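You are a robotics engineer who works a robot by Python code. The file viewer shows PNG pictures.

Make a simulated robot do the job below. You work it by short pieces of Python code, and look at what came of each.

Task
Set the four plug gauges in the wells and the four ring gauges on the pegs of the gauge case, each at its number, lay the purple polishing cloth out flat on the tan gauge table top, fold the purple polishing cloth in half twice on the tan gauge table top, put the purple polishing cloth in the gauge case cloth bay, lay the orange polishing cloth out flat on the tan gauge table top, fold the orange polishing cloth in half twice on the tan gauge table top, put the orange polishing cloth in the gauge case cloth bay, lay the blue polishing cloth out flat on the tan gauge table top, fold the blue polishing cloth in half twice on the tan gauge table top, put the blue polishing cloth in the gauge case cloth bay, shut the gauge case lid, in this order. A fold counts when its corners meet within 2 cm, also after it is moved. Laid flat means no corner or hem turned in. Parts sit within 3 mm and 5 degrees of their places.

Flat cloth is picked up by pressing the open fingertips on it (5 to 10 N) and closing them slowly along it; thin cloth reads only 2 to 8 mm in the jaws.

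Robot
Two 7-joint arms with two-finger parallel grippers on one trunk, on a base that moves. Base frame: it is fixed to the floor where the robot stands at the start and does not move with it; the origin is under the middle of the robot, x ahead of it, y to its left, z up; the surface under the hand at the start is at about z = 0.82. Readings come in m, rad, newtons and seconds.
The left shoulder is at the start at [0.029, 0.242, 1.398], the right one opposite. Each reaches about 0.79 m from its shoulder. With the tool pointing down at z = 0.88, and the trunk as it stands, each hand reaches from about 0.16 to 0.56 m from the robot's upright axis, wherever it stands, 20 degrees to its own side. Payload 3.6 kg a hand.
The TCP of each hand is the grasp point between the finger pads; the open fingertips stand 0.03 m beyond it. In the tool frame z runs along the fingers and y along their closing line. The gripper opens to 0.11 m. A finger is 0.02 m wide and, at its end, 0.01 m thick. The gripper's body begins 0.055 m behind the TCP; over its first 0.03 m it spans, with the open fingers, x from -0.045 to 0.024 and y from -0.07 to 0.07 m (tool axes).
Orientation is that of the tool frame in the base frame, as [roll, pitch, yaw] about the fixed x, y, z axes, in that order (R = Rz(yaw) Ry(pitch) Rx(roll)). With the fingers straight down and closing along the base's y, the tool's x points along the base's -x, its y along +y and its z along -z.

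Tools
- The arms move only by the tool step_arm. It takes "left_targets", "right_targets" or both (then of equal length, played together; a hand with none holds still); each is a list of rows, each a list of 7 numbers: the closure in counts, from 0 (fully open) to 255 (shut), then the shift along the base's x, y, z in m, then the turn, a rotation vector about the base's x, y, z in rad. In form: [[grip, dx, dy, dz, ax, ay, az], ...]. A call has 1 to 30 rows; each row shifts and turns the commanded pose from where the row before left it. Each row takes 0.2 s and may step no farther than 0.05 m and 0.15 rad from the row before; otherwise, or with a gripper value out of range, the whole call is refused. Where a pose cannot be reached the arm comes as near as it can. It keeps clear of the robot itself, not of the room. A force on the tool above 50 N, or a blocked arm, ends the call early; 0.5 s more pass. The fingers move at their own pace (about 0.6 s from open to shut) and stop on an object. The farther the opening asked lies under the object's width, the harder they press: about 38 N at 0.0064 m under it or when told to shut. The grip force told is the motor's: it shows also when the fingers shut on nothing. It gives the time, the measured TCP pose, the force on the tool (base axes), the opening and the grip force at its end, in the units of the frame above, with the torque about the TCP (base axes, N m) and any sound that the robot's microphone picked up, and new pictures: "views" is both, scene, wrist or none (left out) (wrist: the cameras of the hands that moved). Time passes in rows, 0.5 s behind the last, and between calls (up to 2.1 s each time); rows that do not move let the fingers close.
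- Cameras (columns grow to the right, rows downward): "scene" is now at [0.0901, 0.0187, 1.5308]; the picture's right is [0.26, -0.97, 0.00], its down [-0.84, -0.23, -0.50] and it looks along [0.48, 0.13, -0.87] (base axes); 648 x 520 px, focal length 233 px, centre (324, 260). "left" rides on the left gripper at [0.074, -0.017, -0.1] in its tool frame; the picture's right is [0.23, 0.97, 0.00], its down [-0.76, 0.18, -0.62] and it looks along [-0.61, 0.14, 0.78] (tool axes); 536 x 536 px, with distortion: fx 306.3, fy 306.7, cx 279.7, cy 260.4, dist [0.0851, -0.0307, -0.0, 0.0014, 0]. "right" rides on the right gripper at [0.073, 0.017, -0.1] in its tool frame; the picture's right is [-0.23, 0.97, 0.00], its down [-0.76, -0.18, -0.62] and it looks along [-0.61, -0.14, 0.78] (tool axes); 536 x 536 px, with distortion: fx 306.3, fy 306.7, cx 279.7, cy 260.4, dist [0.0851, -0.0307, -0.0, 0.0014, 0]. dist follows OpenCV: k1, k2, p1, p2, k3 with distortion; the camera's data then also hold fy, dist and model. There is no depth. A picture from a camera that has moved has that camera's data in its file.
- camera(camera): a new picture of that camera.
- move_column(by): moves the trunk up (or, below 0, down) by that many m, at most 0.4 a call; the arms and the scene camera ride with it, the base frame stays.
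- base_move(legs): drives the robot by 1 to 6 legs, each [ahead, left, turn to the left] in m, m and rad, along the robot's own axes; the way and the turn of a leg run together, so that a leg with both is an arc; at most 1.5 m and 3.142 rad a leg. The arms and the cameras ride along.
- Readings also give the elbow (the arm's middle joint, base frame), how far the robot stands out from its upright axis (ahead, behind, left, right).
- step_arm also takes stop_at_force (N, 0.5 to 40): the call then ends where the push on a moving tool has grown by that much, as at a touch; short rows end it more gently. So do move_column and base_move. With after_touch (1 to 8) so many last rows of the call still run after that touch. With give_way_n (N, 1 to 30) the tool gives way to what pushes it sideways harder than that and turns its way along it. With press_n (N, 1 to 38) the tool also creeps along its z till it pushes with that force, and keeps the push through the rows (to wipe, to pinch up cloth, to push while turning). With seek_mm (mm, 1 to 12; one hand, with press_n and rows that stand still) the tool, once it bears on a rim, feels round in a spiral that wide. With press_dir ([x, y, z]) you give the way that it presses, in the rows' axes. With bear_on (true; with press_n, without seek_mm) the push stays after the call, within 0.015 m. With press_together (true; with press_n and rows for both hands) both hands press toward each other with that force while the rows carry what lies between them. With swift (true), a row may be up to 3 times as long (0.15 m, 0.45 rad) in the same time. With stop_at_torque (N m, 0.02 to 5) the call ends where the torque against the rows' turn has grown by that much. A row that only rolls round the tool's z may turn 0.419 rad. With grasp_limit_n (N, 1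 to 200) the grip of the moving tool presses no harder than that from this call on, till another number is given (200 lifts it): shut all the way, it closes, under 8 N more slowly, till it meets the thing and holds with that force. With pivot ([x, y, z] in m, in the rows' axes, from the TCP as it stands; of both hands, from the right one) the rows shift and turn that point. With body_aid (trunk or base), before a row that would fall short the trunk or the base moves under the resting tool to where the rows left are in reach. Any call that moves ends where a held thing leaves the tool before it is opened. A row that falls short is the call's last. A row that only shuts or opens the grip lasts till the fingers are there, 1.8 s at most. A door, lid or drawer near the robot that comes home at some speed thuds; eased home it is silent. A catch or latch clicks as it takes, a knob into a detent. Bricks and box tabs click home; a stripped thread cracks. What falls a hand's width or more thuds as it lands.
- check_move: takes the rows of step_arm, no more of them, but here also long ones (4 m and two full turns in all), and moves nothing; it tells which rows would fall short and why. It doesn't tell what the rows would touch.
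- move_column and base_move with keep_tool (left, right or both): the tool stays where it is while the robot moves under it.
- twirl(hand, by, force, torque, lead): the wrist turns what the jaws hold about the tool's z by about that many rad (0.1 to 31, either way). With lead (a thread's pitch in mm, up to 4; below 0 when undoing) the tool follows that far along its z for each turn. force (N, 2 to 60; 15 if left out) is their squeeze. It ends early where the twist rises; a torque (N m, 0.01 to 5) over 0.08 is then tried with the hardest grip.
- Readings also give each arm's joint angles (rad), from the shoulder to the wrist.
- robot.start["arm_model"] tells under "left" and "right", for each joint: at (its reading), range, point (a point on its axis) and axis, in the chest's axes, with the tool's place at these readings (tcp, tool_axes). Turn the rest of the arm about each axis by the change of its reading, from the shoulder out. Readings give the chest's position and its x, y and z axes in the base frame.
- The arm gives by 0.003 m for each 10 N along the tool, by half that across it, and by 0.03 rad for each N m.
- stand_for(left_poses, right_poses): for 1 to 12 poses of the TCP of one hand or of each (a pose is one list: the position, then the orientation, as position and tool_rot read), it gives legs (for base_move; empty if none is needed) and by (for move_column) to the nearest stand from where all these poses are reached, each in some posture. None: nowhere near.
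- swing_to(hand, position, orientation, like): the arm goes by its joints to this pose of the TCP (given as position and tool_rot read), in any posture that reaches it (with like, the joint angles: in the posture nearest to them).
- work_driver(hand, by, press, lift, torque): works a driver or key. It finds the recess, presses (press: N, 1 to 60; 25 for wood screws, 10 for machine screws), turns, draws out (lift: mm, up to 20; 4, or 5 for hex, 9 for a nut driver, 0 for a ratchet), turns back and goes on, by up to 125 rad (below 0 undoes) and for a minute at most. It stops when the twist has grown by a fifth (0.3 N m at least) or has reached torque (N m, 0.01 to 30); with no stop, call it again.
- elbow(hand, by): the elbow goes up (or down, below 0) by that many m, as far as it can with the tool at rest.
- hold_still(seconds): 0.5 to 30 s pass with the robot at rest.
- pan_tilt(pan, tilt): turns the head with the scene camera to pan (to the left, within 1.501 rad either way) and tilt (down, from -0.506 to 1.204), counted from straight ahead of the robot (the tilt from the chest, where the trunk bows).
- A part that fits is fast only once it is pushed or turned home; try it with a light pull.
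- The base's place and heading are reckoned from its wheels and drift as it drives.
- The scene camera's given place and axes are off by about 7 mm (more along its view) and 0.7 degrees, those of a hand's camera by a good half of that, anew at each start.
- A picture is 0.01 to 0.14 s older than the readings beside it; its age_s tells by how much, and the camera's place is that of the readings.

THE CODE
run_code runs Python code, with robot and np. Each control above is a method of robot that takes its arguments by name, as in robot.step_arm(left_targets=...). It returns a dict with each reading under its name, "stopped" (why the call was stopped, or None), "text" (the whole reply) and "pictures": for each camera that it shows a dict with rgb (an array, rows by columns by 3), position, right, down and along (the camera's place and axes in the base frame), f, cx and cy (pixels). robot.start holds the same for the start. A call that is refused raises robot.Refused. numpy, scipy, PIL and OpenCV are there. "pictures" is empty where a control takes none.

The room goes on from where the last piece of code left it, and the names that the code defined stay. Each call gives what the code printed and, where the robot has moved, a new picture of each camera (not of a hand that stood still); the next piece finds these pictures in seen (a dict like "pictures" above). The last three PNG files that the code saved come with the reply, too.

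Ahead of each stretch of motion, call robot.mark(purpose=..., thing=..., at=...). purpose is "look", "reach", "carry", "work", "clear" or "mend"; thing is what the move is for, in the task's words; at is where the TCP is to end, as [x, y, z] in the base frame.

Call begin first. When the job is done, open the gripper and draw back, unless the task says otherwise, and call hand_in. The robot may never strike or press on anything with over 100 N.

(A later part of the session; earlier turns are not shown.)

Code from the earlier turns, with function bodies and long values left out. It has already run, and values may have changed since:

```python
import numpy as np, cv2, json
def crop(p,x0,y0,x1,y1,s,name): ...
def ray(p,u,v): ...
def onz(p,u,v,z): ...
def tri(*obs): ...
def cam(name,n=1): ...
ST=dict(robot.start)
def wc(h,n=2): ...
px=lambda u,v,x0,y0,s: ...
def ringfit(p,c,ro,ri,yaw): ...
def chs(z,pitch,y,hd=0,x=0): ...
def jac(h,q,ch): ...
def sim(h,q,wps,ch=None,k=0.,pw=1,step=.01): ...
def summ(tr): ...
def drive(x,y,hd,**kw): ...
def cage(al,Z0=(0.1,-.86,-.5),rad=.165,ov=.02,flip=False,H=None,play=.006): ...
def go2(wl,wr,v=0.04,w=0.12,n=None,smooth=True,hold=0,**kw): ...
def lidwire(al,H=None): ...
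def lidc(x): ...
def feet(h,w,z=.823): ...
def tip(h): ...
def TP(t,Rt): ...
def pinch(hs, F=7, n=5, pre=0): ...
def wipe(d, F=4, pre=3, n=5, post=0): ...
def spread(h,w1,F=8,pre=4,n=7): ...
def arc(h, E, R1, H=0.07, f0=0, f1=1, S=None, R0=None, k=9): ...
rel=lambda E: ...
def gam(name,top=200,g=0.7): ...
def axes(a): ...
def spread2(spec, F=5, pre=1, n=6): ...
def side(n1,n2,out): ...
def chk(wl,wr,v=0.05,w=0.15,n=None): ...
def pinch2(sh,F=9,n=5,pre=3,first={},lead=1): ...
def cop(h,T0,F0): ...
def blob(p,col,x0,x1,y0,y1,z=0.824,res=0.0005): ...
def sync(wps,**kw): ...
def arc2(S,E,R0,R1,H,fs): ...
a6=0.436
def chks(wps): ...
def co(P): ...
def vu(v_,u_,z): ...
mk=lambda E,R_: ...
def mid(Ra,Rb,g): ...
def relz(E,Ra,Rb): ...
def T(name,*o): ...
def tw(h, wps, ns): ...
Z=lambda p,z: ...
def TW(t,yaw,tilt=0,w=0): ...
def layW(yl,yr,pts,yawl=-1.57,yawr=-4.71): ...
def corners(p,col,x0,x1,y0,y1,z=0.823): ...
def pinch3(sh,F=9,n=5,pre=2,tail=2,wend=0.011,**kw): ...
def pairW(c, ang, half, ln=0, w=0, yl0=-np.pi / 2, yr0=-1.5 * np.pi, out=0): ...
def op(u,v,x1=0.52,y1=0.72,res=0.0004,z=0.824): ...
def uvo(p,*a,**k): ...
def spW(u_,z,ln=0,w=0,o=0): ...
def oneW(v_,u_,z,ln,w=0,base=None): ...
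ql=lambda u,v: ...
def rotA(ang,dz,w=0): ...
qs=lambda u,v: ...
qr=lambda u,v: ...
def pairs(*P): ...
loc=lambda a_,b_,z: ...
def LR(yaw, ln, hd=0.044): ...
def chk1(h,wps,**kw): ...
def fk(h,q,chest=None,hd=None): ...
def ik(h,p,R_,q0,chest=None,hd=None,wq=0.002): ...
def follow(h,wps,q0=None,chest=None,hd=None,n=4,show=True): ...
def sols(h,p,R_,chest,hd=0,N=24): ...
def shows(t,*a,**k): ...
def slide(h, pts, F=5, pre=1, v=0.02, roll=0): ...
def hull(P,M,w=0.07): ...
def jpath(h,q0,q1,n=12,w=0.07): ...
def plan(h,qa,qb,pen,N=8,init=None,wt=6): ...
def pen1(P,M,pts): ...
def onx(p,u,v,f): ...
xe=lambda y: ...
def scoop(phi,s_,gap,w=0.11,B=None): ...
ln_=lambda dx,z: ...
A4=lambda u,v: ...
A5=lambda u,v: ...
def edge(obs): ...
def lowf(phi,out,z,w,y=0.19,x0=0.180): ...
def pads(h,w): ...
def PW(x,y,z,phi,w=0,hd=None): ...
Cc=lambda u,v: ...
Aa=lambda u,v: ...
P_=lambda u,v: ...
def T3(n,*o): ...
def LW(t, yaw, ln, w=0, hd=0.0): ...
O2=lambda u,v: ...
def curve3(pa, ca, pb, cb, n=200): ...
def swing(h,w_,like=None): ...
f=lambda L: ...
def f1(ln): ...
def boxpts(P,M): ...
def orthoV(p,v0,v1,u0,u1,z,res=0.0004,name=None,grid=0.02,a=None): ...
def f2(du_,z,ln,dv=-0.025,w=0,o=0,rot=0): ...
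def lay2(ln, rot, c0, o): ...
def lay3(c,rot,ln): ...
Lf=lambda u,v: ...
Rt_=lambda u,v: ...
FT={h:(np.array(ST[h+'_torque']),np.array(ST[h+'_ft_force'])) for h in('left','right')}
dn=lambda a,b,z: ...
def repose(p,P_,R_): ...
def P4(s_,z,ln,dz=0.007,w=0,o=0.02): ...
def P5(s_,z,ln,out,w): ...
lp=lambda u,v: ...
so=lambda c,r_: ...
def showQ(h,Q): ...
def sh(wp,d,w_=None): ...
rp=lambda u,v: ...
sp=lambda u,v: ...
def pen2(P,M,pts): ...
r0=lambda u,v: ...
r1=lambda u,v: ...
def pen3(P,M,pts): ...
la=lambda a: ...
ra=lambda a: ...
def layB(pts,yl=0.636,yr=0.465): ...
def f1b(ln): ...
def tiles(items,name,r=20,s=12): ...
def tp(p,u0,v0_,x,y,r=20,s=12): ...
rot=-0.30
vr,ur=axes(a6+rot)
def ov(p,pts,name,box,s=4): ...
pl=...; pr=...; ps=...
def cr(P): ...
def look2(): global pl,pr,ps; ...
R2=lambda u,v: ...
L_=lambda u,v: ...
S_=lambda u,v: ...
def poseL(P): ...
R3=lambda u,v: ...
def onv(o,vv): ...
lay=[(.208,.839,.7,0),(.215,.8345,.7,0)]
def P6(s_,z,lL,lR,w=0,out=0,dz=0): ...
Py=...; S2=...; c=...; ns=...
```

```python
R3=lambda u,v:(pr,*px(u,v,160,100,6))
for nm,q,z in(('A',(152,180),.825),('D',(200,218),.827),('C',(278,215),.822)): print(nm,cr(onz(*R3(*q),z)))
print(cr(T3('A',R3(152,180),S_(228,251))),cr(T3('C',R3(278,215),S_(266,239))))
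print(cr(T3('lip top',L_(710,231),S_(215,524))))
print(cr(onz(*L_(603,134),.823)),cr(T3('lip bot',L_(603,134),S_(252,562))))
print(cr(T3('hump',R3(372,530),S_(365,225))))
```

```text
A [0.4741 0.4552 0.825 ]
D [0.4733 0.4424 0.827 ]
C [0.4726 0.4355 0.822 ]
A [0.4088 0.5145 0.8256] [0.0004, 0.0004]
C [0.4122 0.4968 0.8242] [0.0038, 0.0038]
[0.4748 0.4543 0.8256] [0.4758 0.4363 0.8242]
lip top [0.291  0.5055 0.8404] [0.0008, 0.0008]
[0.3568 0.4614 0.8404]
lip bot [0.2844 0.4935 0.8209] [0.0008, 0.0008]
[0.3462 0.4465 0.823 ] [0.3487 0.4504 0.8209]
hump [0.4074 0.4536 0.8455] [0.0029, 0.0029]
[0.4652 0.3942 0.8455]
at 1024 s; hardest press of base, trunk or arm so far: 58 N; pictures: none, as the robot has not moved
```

```python
def P7(s_,z,lL,lR,w,out,w0=0.004):
    a,b=P6(s_,z,lL,lR,w,out);k=max(w-w0,0)/2
    f=lambda l:(ur*np.cos(l)+np.array([0,0,np.sin(l)]))*k
    return (a[0]+f(lL),a[1],a[2]),(b[0]+f(lR),b[1],b[2])
for lL in(.66,.62,.58):
    Py=[P6(.224,.8325,lL,.88)]
    S2={'left':tw('left',[p[0] for p in Py],(3,)),'right':tw('right',[p[1] for p in Py],(3,))};c=chks(S2);print(lL,c)
    if 'every' in c: break
if 'every' in c:
    r=sync(S2)
    print(cr(tip('left')),cr(tip('right')));look2()
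    crop(pr,160,100,330,210,6,'/tmp/b.png');gam('/tmp/b.png',220,0.8)
```

```text
0.66 every row is in reach
t 1025.5
 left p [0.3102, 0.3786, 0.8561] rot [2.475, 0.05, -3.049] F [0.0, -1.0, 0.0] w 0.0039 gf 9.5 elbow [0.28 0.52 1.13] q [ 1.4 -0.4 -2.   1.1  2.3 -2.3  2.5]
 right p [0.4081, 0.3876, 0.8518] rot [-2.265, 0.073, 0.236] F [-0.2, 0.5, 2.6] w 0.0044 gf 9.6 elbow [0.21 0.09 0.98] q [ 0.7  0.3 -0.8  1.4  2.  -1.6 -2.3]
 >> left joints allow a turn about the tool's z of: [5.76, -0.524]
 >> right joints allow a turn about the tool's z of: [5.934, -0.698]
[0.3606 0.3515 0.8326] [0.4532 0.3515 0.8327]
at 1025 s; hardest press of base, trunk or arm so far: 58 N; pictures: scene, right, left, a.png, d.png, b.png
```

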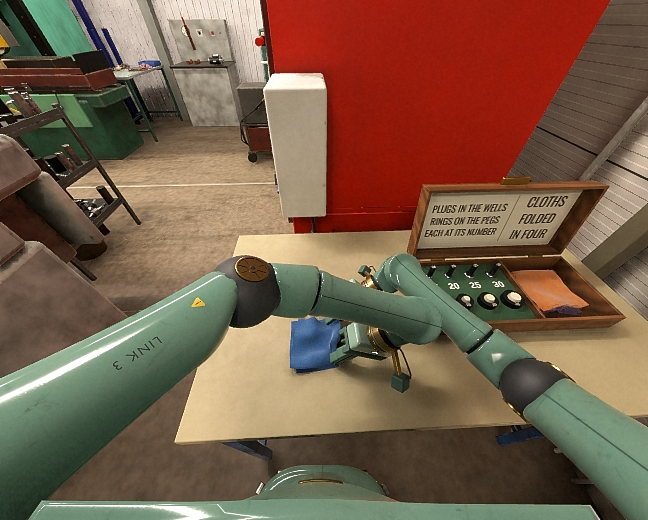

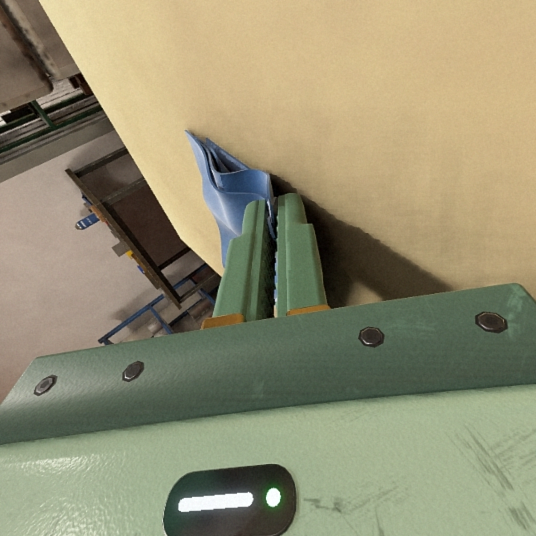

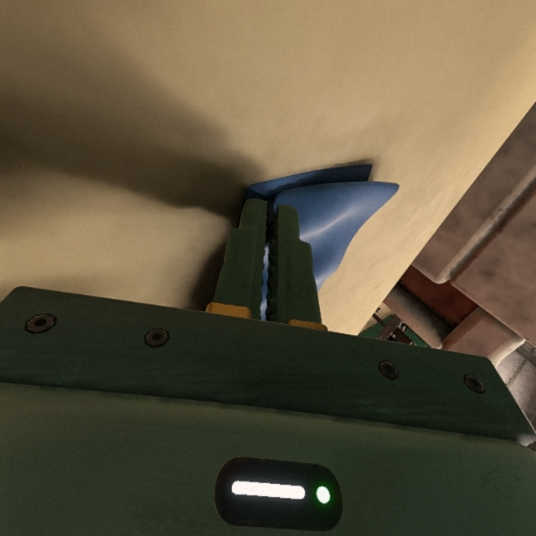

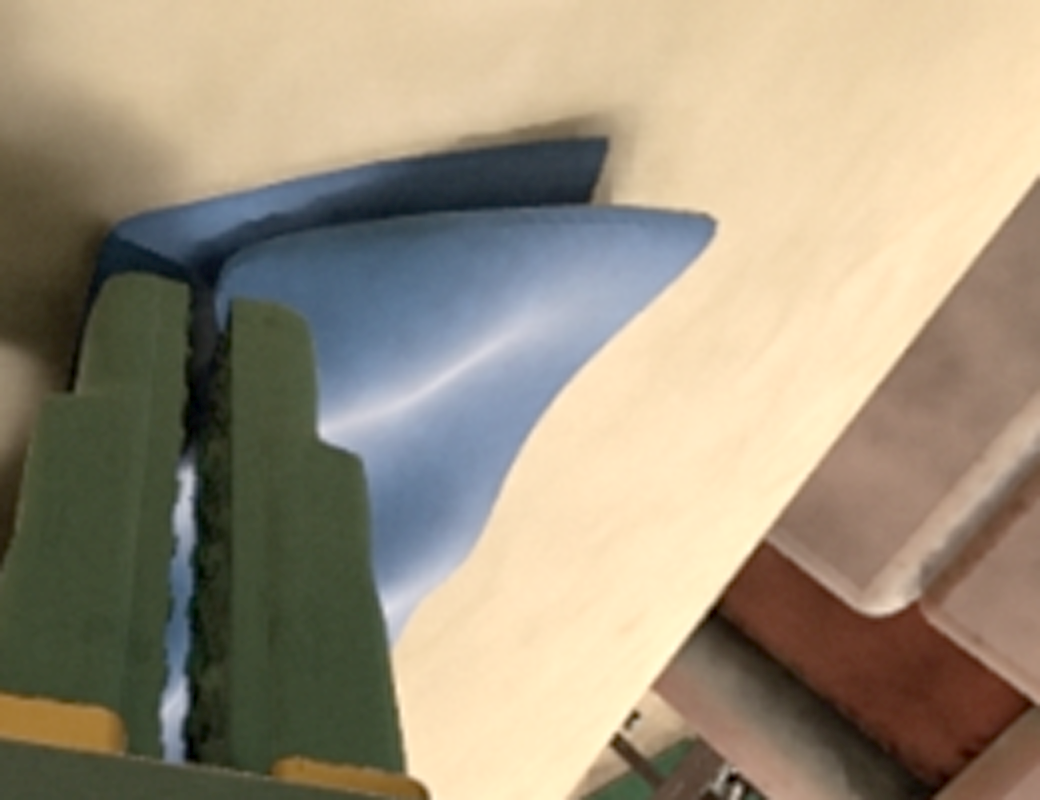

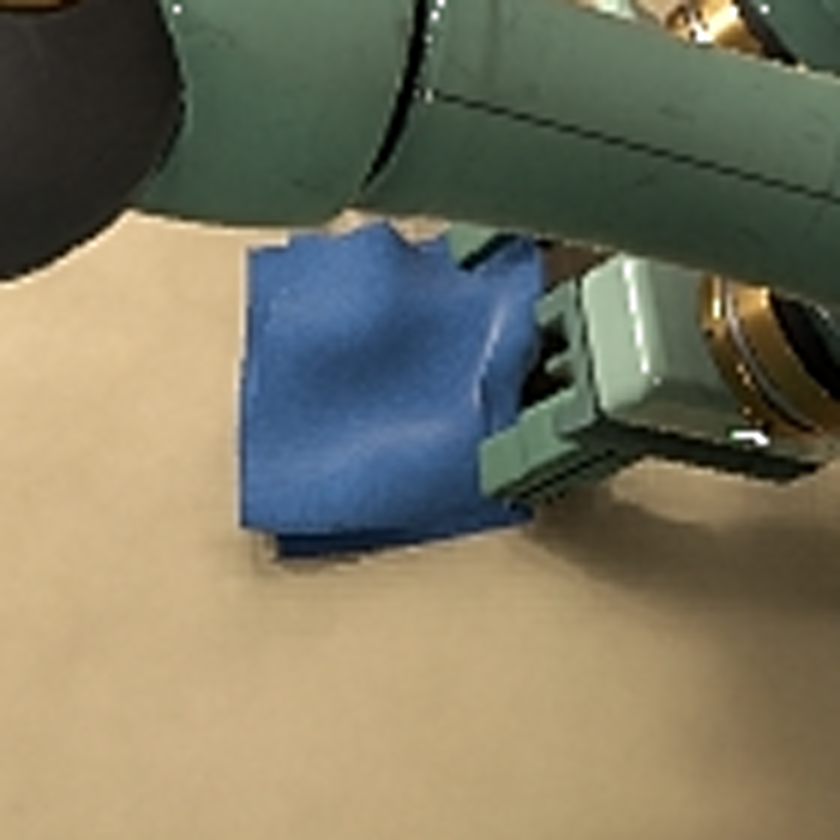

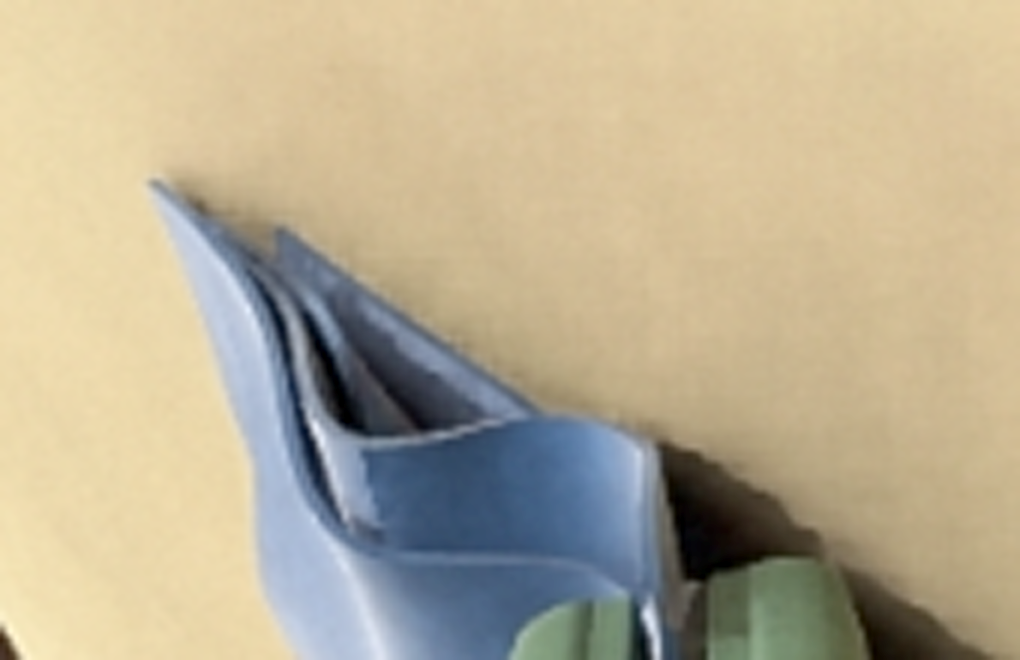

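```python
Py=[P7(.225,.836,.65,.86,.016,0),P7(.227,.838,.63,.85,.028,.008),P7(.230,.839,.58,.82,.03,.028),P7(.222,.875,.35,.55,.04,.036)]
ns=(2,2,2,3)
S2={'left':tw('left',[p[0] for p in Py],ns),'right':tw('right',[p[1] for p in Py],ns)};c=chks(S2);print(c)
if 'every' in c:
    robot.mark(purpose='clear',thing='blue polishing cloth',at=[float(x) for x in Py[-1][1][0]])
    r=sync(S2)
    print(cr(tip('left')),cr(tip('right')));look2()
    crop(pr,140,120,400,320,4,'/tmp/b.png');gam('/tmp/b.png',220,0.8)
    crop(pl,170,130,430,330,4,'/tmp/a.png');gam('/tmp/a.png',200,0.7)
```

```text
every row is in reach
t 1028.0
 left p [0.2702, 0.4007, 0.9097] rot [2.796, 0.068, -3.028] F [0.3, -0.5, -0.7] w 0.0398 gf 0.1 elbow [0.32 0.61 1.16] q [ 1.5 -0.1 -1.8  1.7  2.2 -2.1  2.7]
 right p [0.4402, 0.4171, 0.9093] rot [-2.588, 0.099, 0.204] F [-0.4, -0.1, 0.0] w 0.0400 gf 0.1 elbow [0.27 0.12 1.03] q [ 1.   0.3 -1.   1.4  1.9 -1.8 -1.9]
 >> left joints allow a turn about the tool's z of: [6.109, -0.698]
 >> right joints allow a turn about the tool's z of: [5.585, -1.222]
[0.3242 0.3705 0.8815] [0.4891 0.3691 0.8839]
at 1028 s; hardest press of base, trunk or arm so far: 58 N; pictures: scene, right, left, d.png, b.png, a.png
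```

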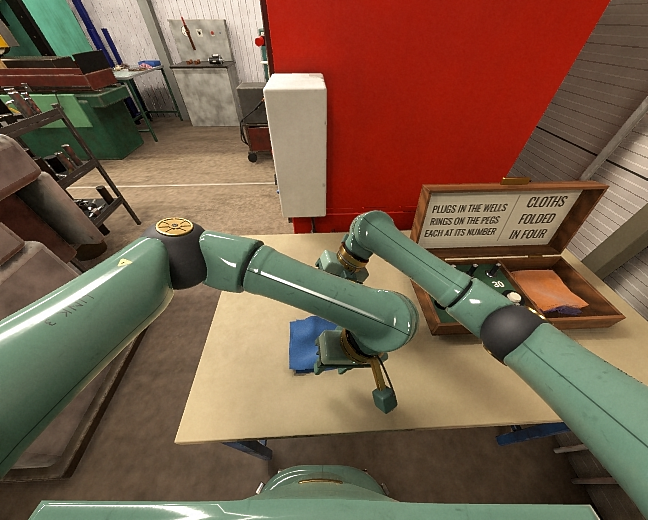

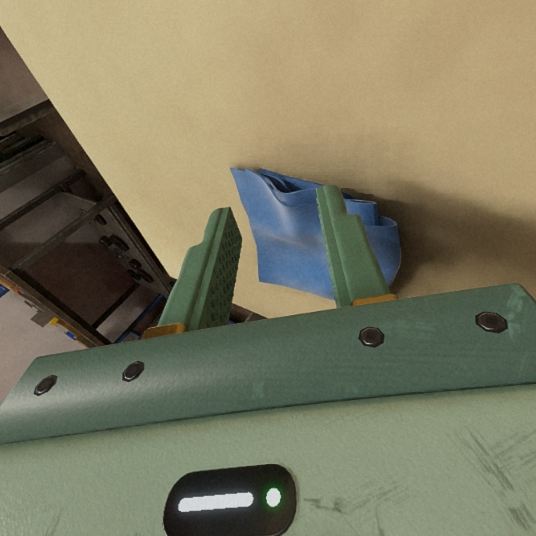

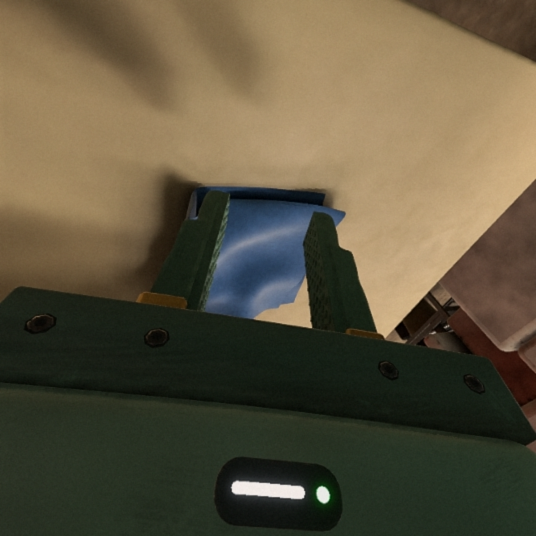

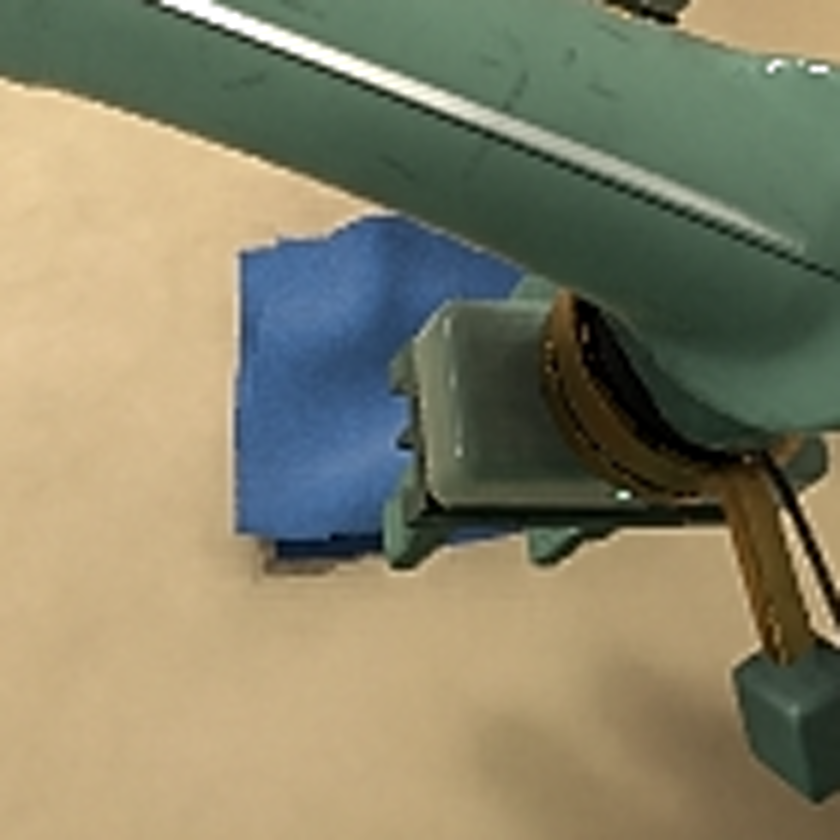

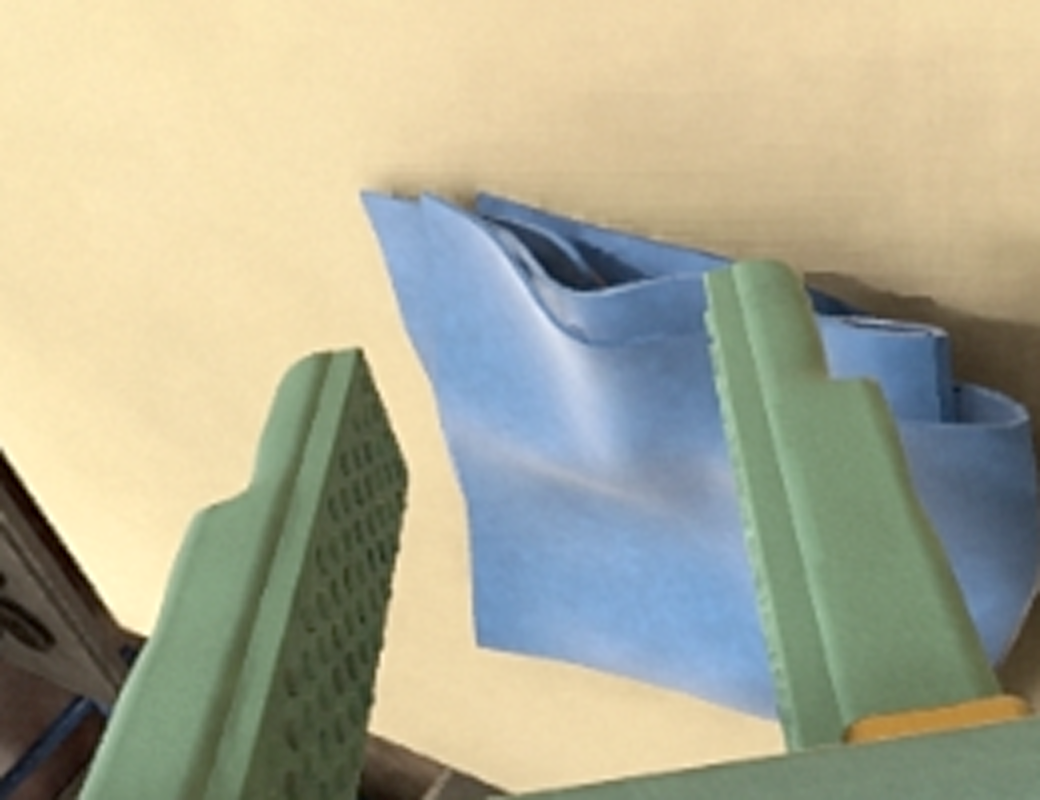

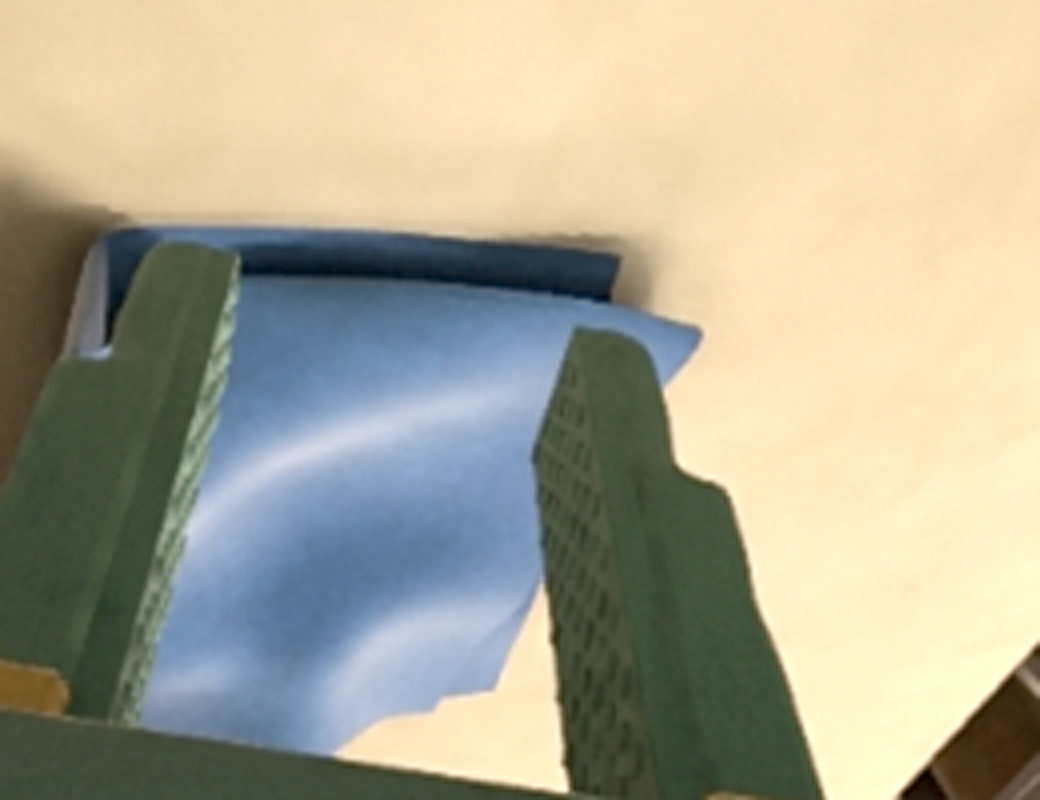

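```python
R2=lambda u,v:(pr,*px(u,v,140,120,4));L_=lambda u,v:(pl,*px(u,v,170,130,4))
for nm,q,z in(('A',(360,191),.824),('D',(421,193),.826),('C',(479,192),.822),('B?',(490,220),.824)): print(nm,cr(onz(*R2(*q),z)))
print(cr(T3('A',R2(360,191),S_(239,252),L_(496,688))),cr(T3('C/D',R2(479,192),S_(278,240))),cr(T3('D',R2(421,193),L_(440,700))),cr(T3('C',R2(479,192),L_(440,700))))
print(cr(T3('lip top',L_(703,329),S_(235,531),R2(477,645))))
print(cr(onz(*L_(622,255),.823)),cr(T3('lip bot',L_(622,255),S_(277,558))))
def orthoR(p,v0,v1,u0,u1,z,res,name): return orthoV(p,v0,v1,u0,u1,z,res,name,0.02,a6+rot)
orthoR(pr,0.32,0.50,0.28,0.48,0.824,0.0002,'/tmp/a.png');gam('/tmp/a.png',220,0.8)
crop(pr,220,150,330,220,9,'/tmp/b.png');gam('/tmp/b.png',220,0.8)
```

```text
A [0.4713 0.4532 0.824 ]
D [0.4736 0.4364 0.826 ]
C [0.4723 0.4266 0.822 ]
B? [0.4682 0.4242 0.824 ]
A [0.4082 0.5096 0.8261] [0.0011, 0.0008, 0.0017]
C/D [0.4125 0.4902 0.8243] [0.0047, 0.0047]
D [0.4115 0.494  0.8268] [0.0015, 0.0015]
C [0.4103 0.4891 0.8247] [0.0036, 0.0036]
[0.4736 0.4495 0.8261] [0.4751 0.4297 0.8243] [0.4747 0.4336 0.8268] [0.4728 0.429  0.8247]
lip top [0.289  0.4979 0.8377] [0.0027, 0.0014, 0.0018]
[0.3539 0.4541 0.8377]
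lip bot [0.2867 0.4853 0.8175] [0.001, 0.001]
[0.3454 0.4382 0.823 ] [0.3499 0.442  0.8175]
at 1028 s; hardest press of base, trunk or arm so far: 58 N; pictures: a.png, b.png
```

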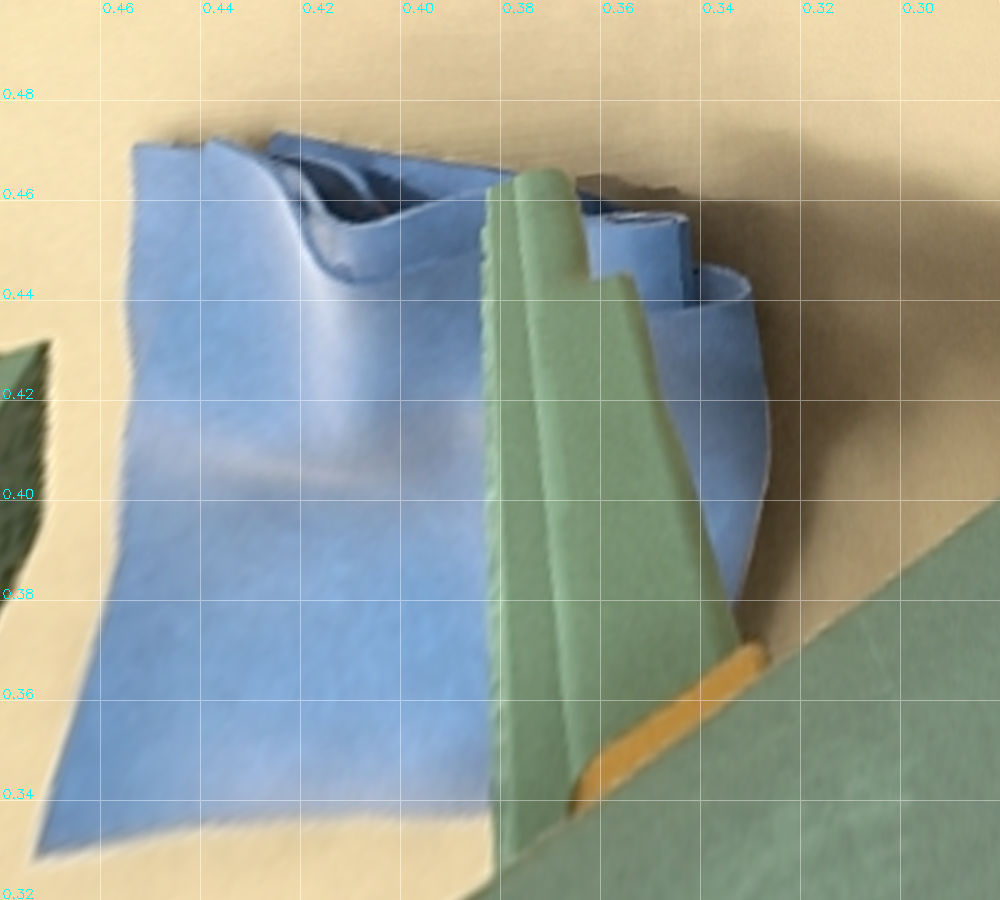

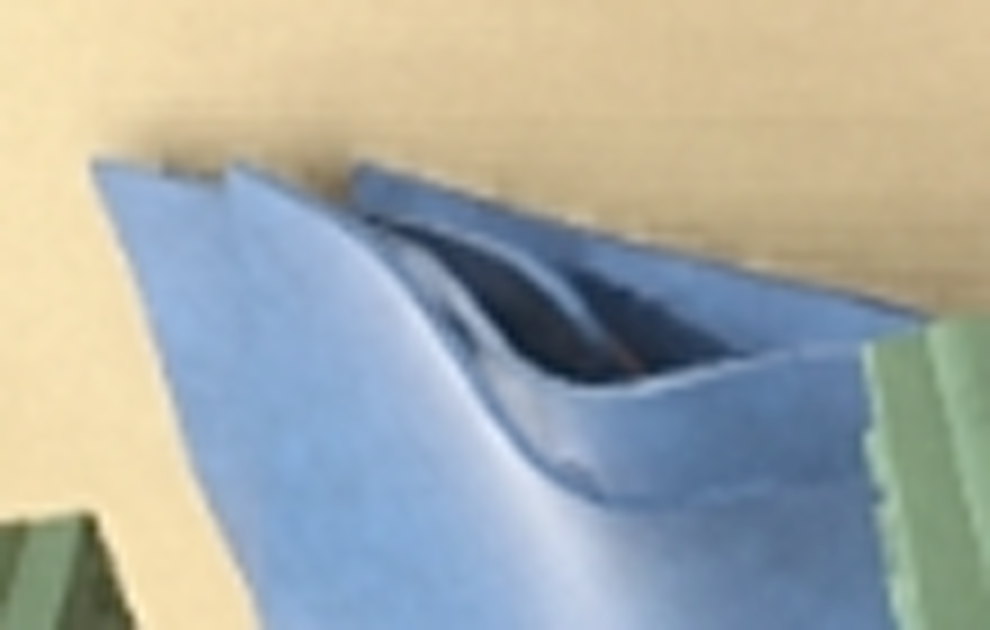

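```python
prB,plB,psB=pr,pl,ps
ar=a6+rot
def vur(v_,u_,z): return v_*vr+u_*ur+np.array([0,0,z])
wl=[TW(vur(0.335,0.47,0.905),ar-0.3,0.0,0.02)]
wr=[TW(vur(0.475,0.39,0.885),ar+np.pi,0.1,0.11)]
c=chk(wl,wr,0.03,0.12);print(c)
if 'every' in c[1]:
    robot.mark(purpose='mend',thing='blue polishing cloth',at=[float(x) for x in wr[-1][0]])
    r=go2(wl,wr,0.03,0.12,hold=1)
    for h in('left','right'):FT[h]=(np.array(ST[h+'_torque']),np.array(ST[h+'_ft_force']))
    pl=wc('left',4);pr=wc('right',4);ps=cam('scene',4)
    crop(pr,140,120,400,320,4,'/tmp/b.png');gam('/tmp/b.png',220,0.8)
    crop(pl,20,130,280,330,4,'/tmp/a.png');gam('/tmp/a.png',200,0.7)
    crop(ps,250,280,390,420,6,'/tmp/d.png')
```

```text
(7, 'every row is in reach')
t 1030.4
 left p [0.2675, 0.5101, 0.9348] rot [3.138, -0.004, 2.98] F [-0.2, 0.4, -0.2] w 0.0198 gf 0.0 elbow [0.29 0.8  1.12] q [ 1.4  0.5 -1.6  2.3  1.9 -2.   2.2]
 right p [0.4207, 0.4508, 0.9153] rot [3.14, 0.105, 0.133] F [-0.2, -0.4, 0.1] w 0.1100 gf 0.1 elbow [0.3  0.2  1.09] q [ 1.3  0.  -1.3  1.3  1.9 -2.1 -1.4]
 >> left joints allow a turn about the tool's z of: [5.585, -0.873]
 >> right joints allow a turn about the tool's z of: [5.061, -1.745]
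at 1030 s; hardest press of base, trunk or arm so far: 58 N; pictures: scene, right, left, b.png, a.png, d.png
```

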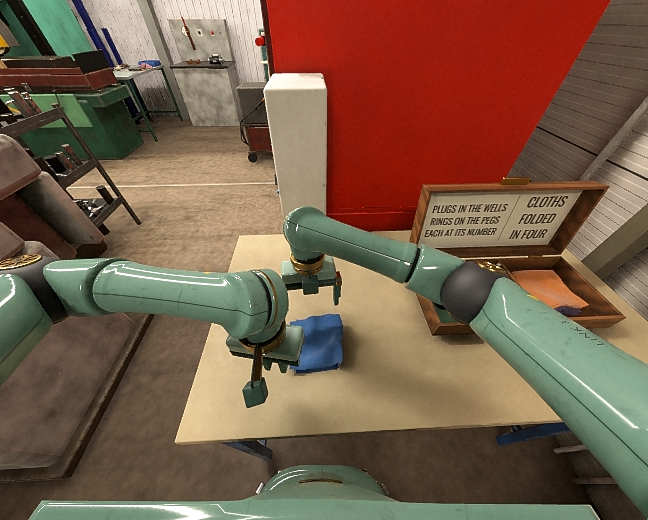

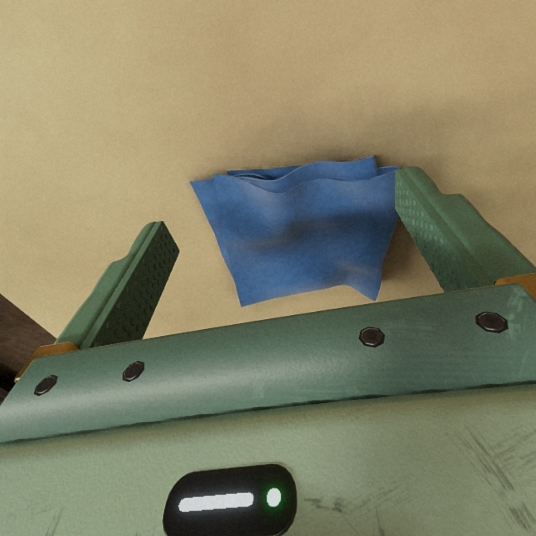

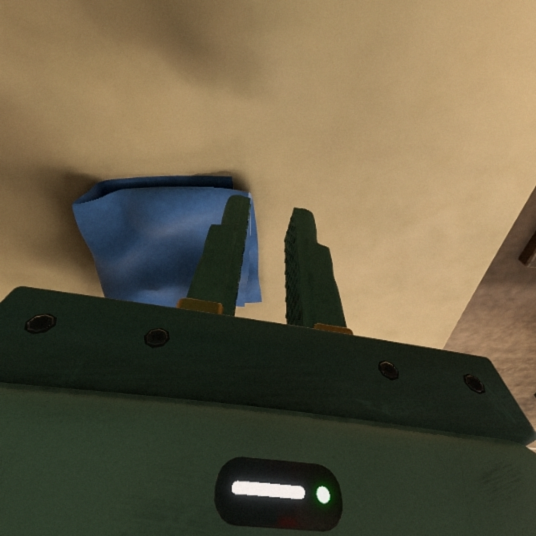

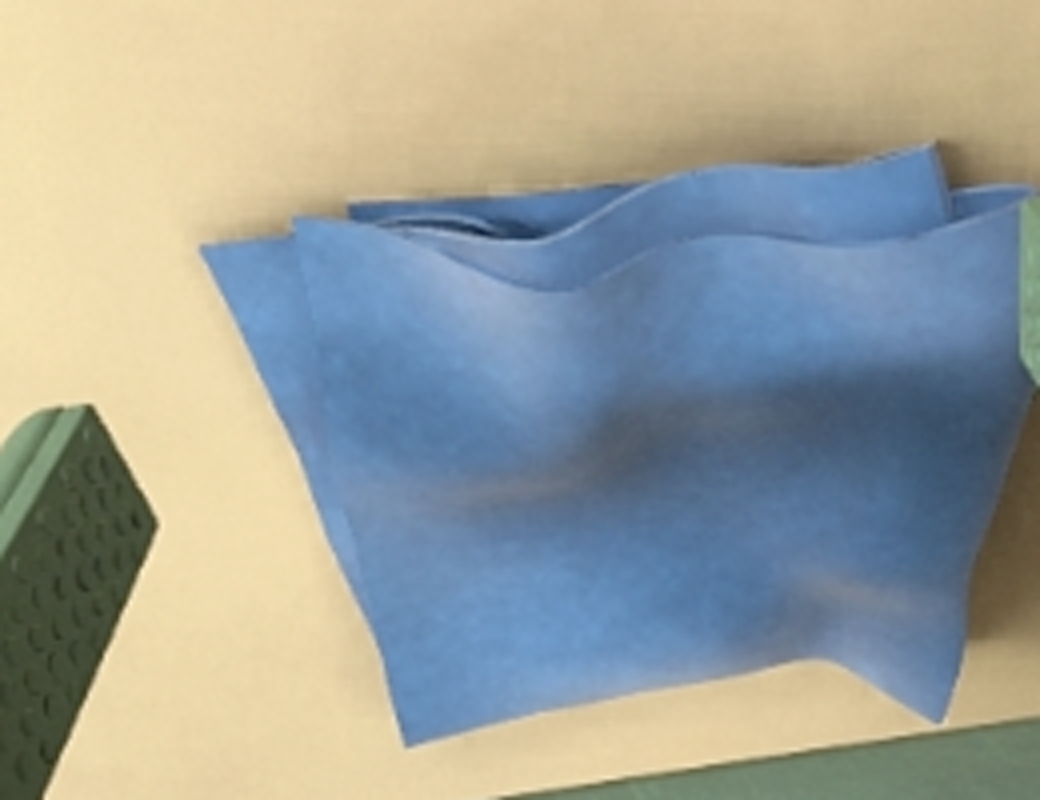

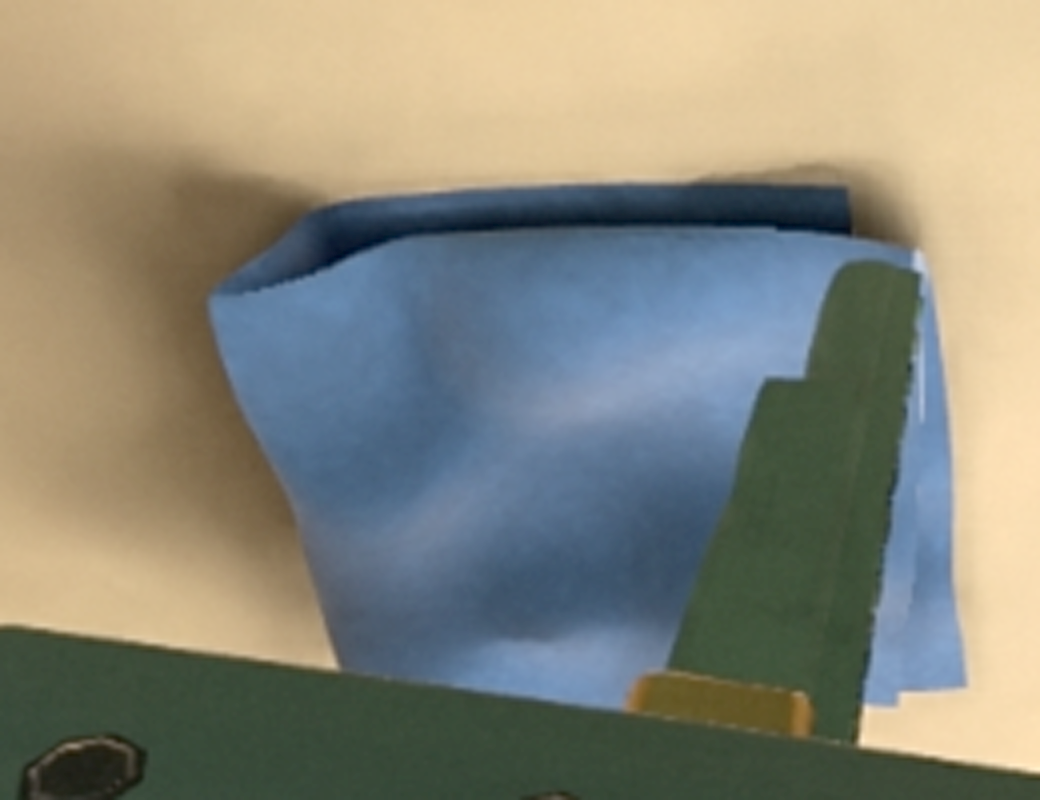

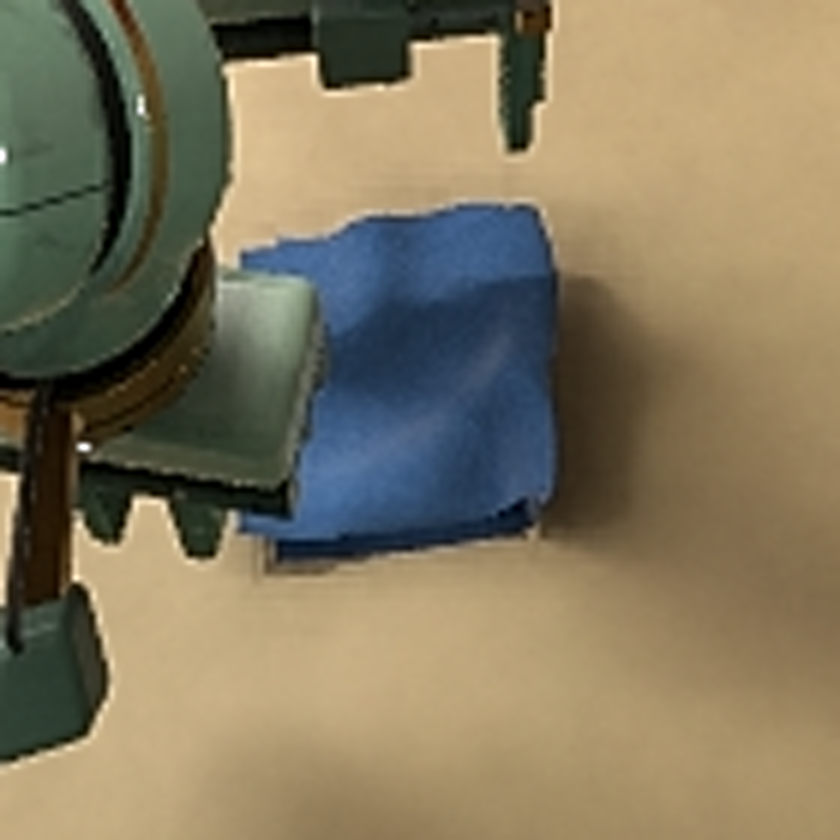

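```python
RB=lambda u,v:(prB,*px(u,v,140,120,4));R2=lambda u,v:(pr,*px(u,v,140,120,4));L_=lambda u,v:(pl,*px(u,v,20,130,4));LB=lambda u,v:(plB,*px(u,v,170,130,4))
def t3(n,*o):
    X,e=tri(*o);print(n,cr(X),e);return X
t3('A',RB(360,191),R2(200,246),L_(966,686));t3('A RR',RB(360,191),R2(200,246))
t3('D',RB(421,193),R2(294,216),L_(899,705));t3('D RR',RB(421,193),R2(294,216))
t3('C RR',RB(479,192),R2(348,204));print(cr(onz(*R2(348,204),.822)))
t3('inner apex',RB(940,330),R2(936,143));t3('outer apex',RB(1026,412),R2(1034,190))
t3('near apex',L_(208,298),R2(941,723))
t3('lip top',R2(406,746),RB(477,645),LB(703,329));t3('lip bot',L_(849,187),LB(622,255))
t3('humpD',RB(575,340),R2(545,291));t3('humpA',RB(575,290),R2(525,241))
t3('near U',L_(312,213),LB(105,232))
orthoR(pr,0.32,0.50,0.28,0.48,0.824,0.0002,'/tmp/a.png');gam('/tmp/a.png',220,0.8)
```

```text
A [0.4729 0.4487 0.8265] [0.0014, 0.0004, 0.0018]
A RR [0.4745 0.448  0.8289] [0.0002, 0.0002]
D [0.4755 0.4318 0.8289] [0.0015, 0.0002, 0.0014]
D RR [0.4775 0.4306 0.8321] [0.0003, 0.0003]
C RR [0.4741 0.4238 0.8252] [0.0003, 0.0003]
[0.4723 0.4246 0.822 ]
inner apex [0.472  0.3367 0.8441] [0.0005, 0.0005]
outer apex [0.4633 0.3243 0.8476] [0.0004, 0.0004]
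near apex [0.3462 0.3383 0.8502] [0.0009, 0.0009]
lip top [0.3528 0.4536 0.8376] [0.0003, 0.0022, 0.002]
lip bot [0.3459 0.4393 0.8214] [0.0004, 0.0004]
humpD [0.4643 0.394  0.8474] [0.0001, 0.0001]
humpA [0.47   0.3956 0.8422] [0.0002, 0.0002]
near U [0.3428 0.3442 0.825 ] [0.0003, 0.0003]
at 1030 s; hardest press of base, trunk or arm so far: 58 N; pictures: a.png
```

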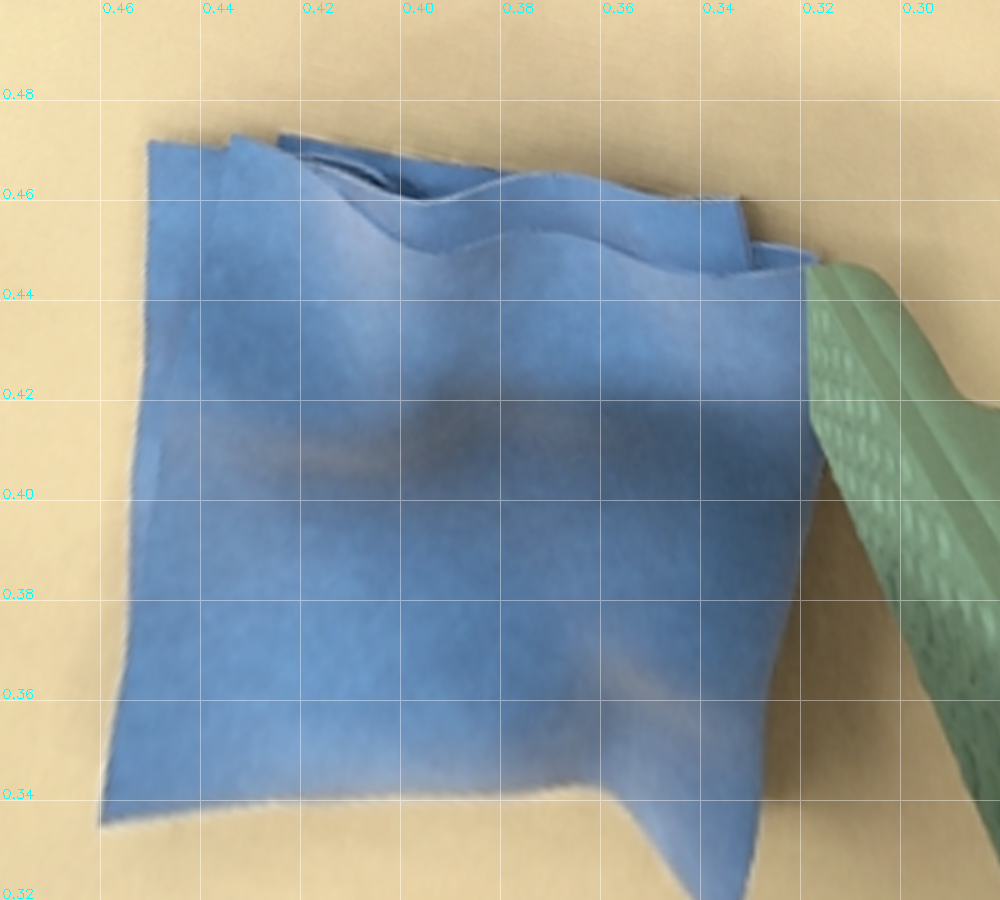

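```python
yw=ar+np.pi/2
wr=[TW(vur(0.43,0.36,0.895),yw+0.7,0.03,0.09),TW(vur(0.407,0.350,0.866),yw,0,0.08)]
wl=[TW(vur(0.33,0.49,0.905),ar-0.3,0.0,0.02),TW(vur(0.33,0.50,0.905),ar-0.3,0.0,0.02)]
c=chk(wl,wr,0.03,0.13);print(c)
if 'every' in c[1]:
    robot.mark(purpose='work',thing='blue polishing cloth',at=[float(x) for x in vur(0.407,0.322,0.855)])
    r=go2(wl,wr,0.03,0.13,hold=1)
    FT['right']=(np.array(ST['right_torque']),np.array(ST['right_ft_force']))
    print(cr(tip('right')))
    pl=wc('left',4);pr=wc('right',4);ps=cam('scene',4)
    crop(pr,120,130,440,330,3,'/tmp/b.png');gam('/tmp/b.png',200,0.7)
    crop(pl,0,130,260,330,4,'/tmp/a.png');gam('/tmp/a.png',200,0.7)
```

```text
(14, 'every row is in reach')
t 1033.6
 left p [0.2596, 0.5394, 0.9342] rot [3.14, -0.004, 2.98] F [0.0, -0.2, -0.2] w 0.0198 gf 0.2 elbow [0.27 0.83 1.12] q [ 1.4  0.6 -1.6  2.3  1.9 -2.   2.2]
 right p [0.3556, 0.4015, 0.8957] rot [3.142, -0.002, -1.438] F [0.0, -0.3, 0.3] w 0.0811 gf 0.0 elbow [0.3  0.12 1.11] q [ 1.3  0.3 -1.6  1.8  1.8 -1.9  0.4]
 >> left joints allow a turn about the tool's z of: [5.585, -0.873]
 >> right joints allow a turn about the tool's z of: [2.793, -3.491]
[0.4068 0.3495 0.8657]
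at 1034 s; hardest press of base, trunk or arm so far: 58 N; pictures: scene, right, left, b.png, a.png
```

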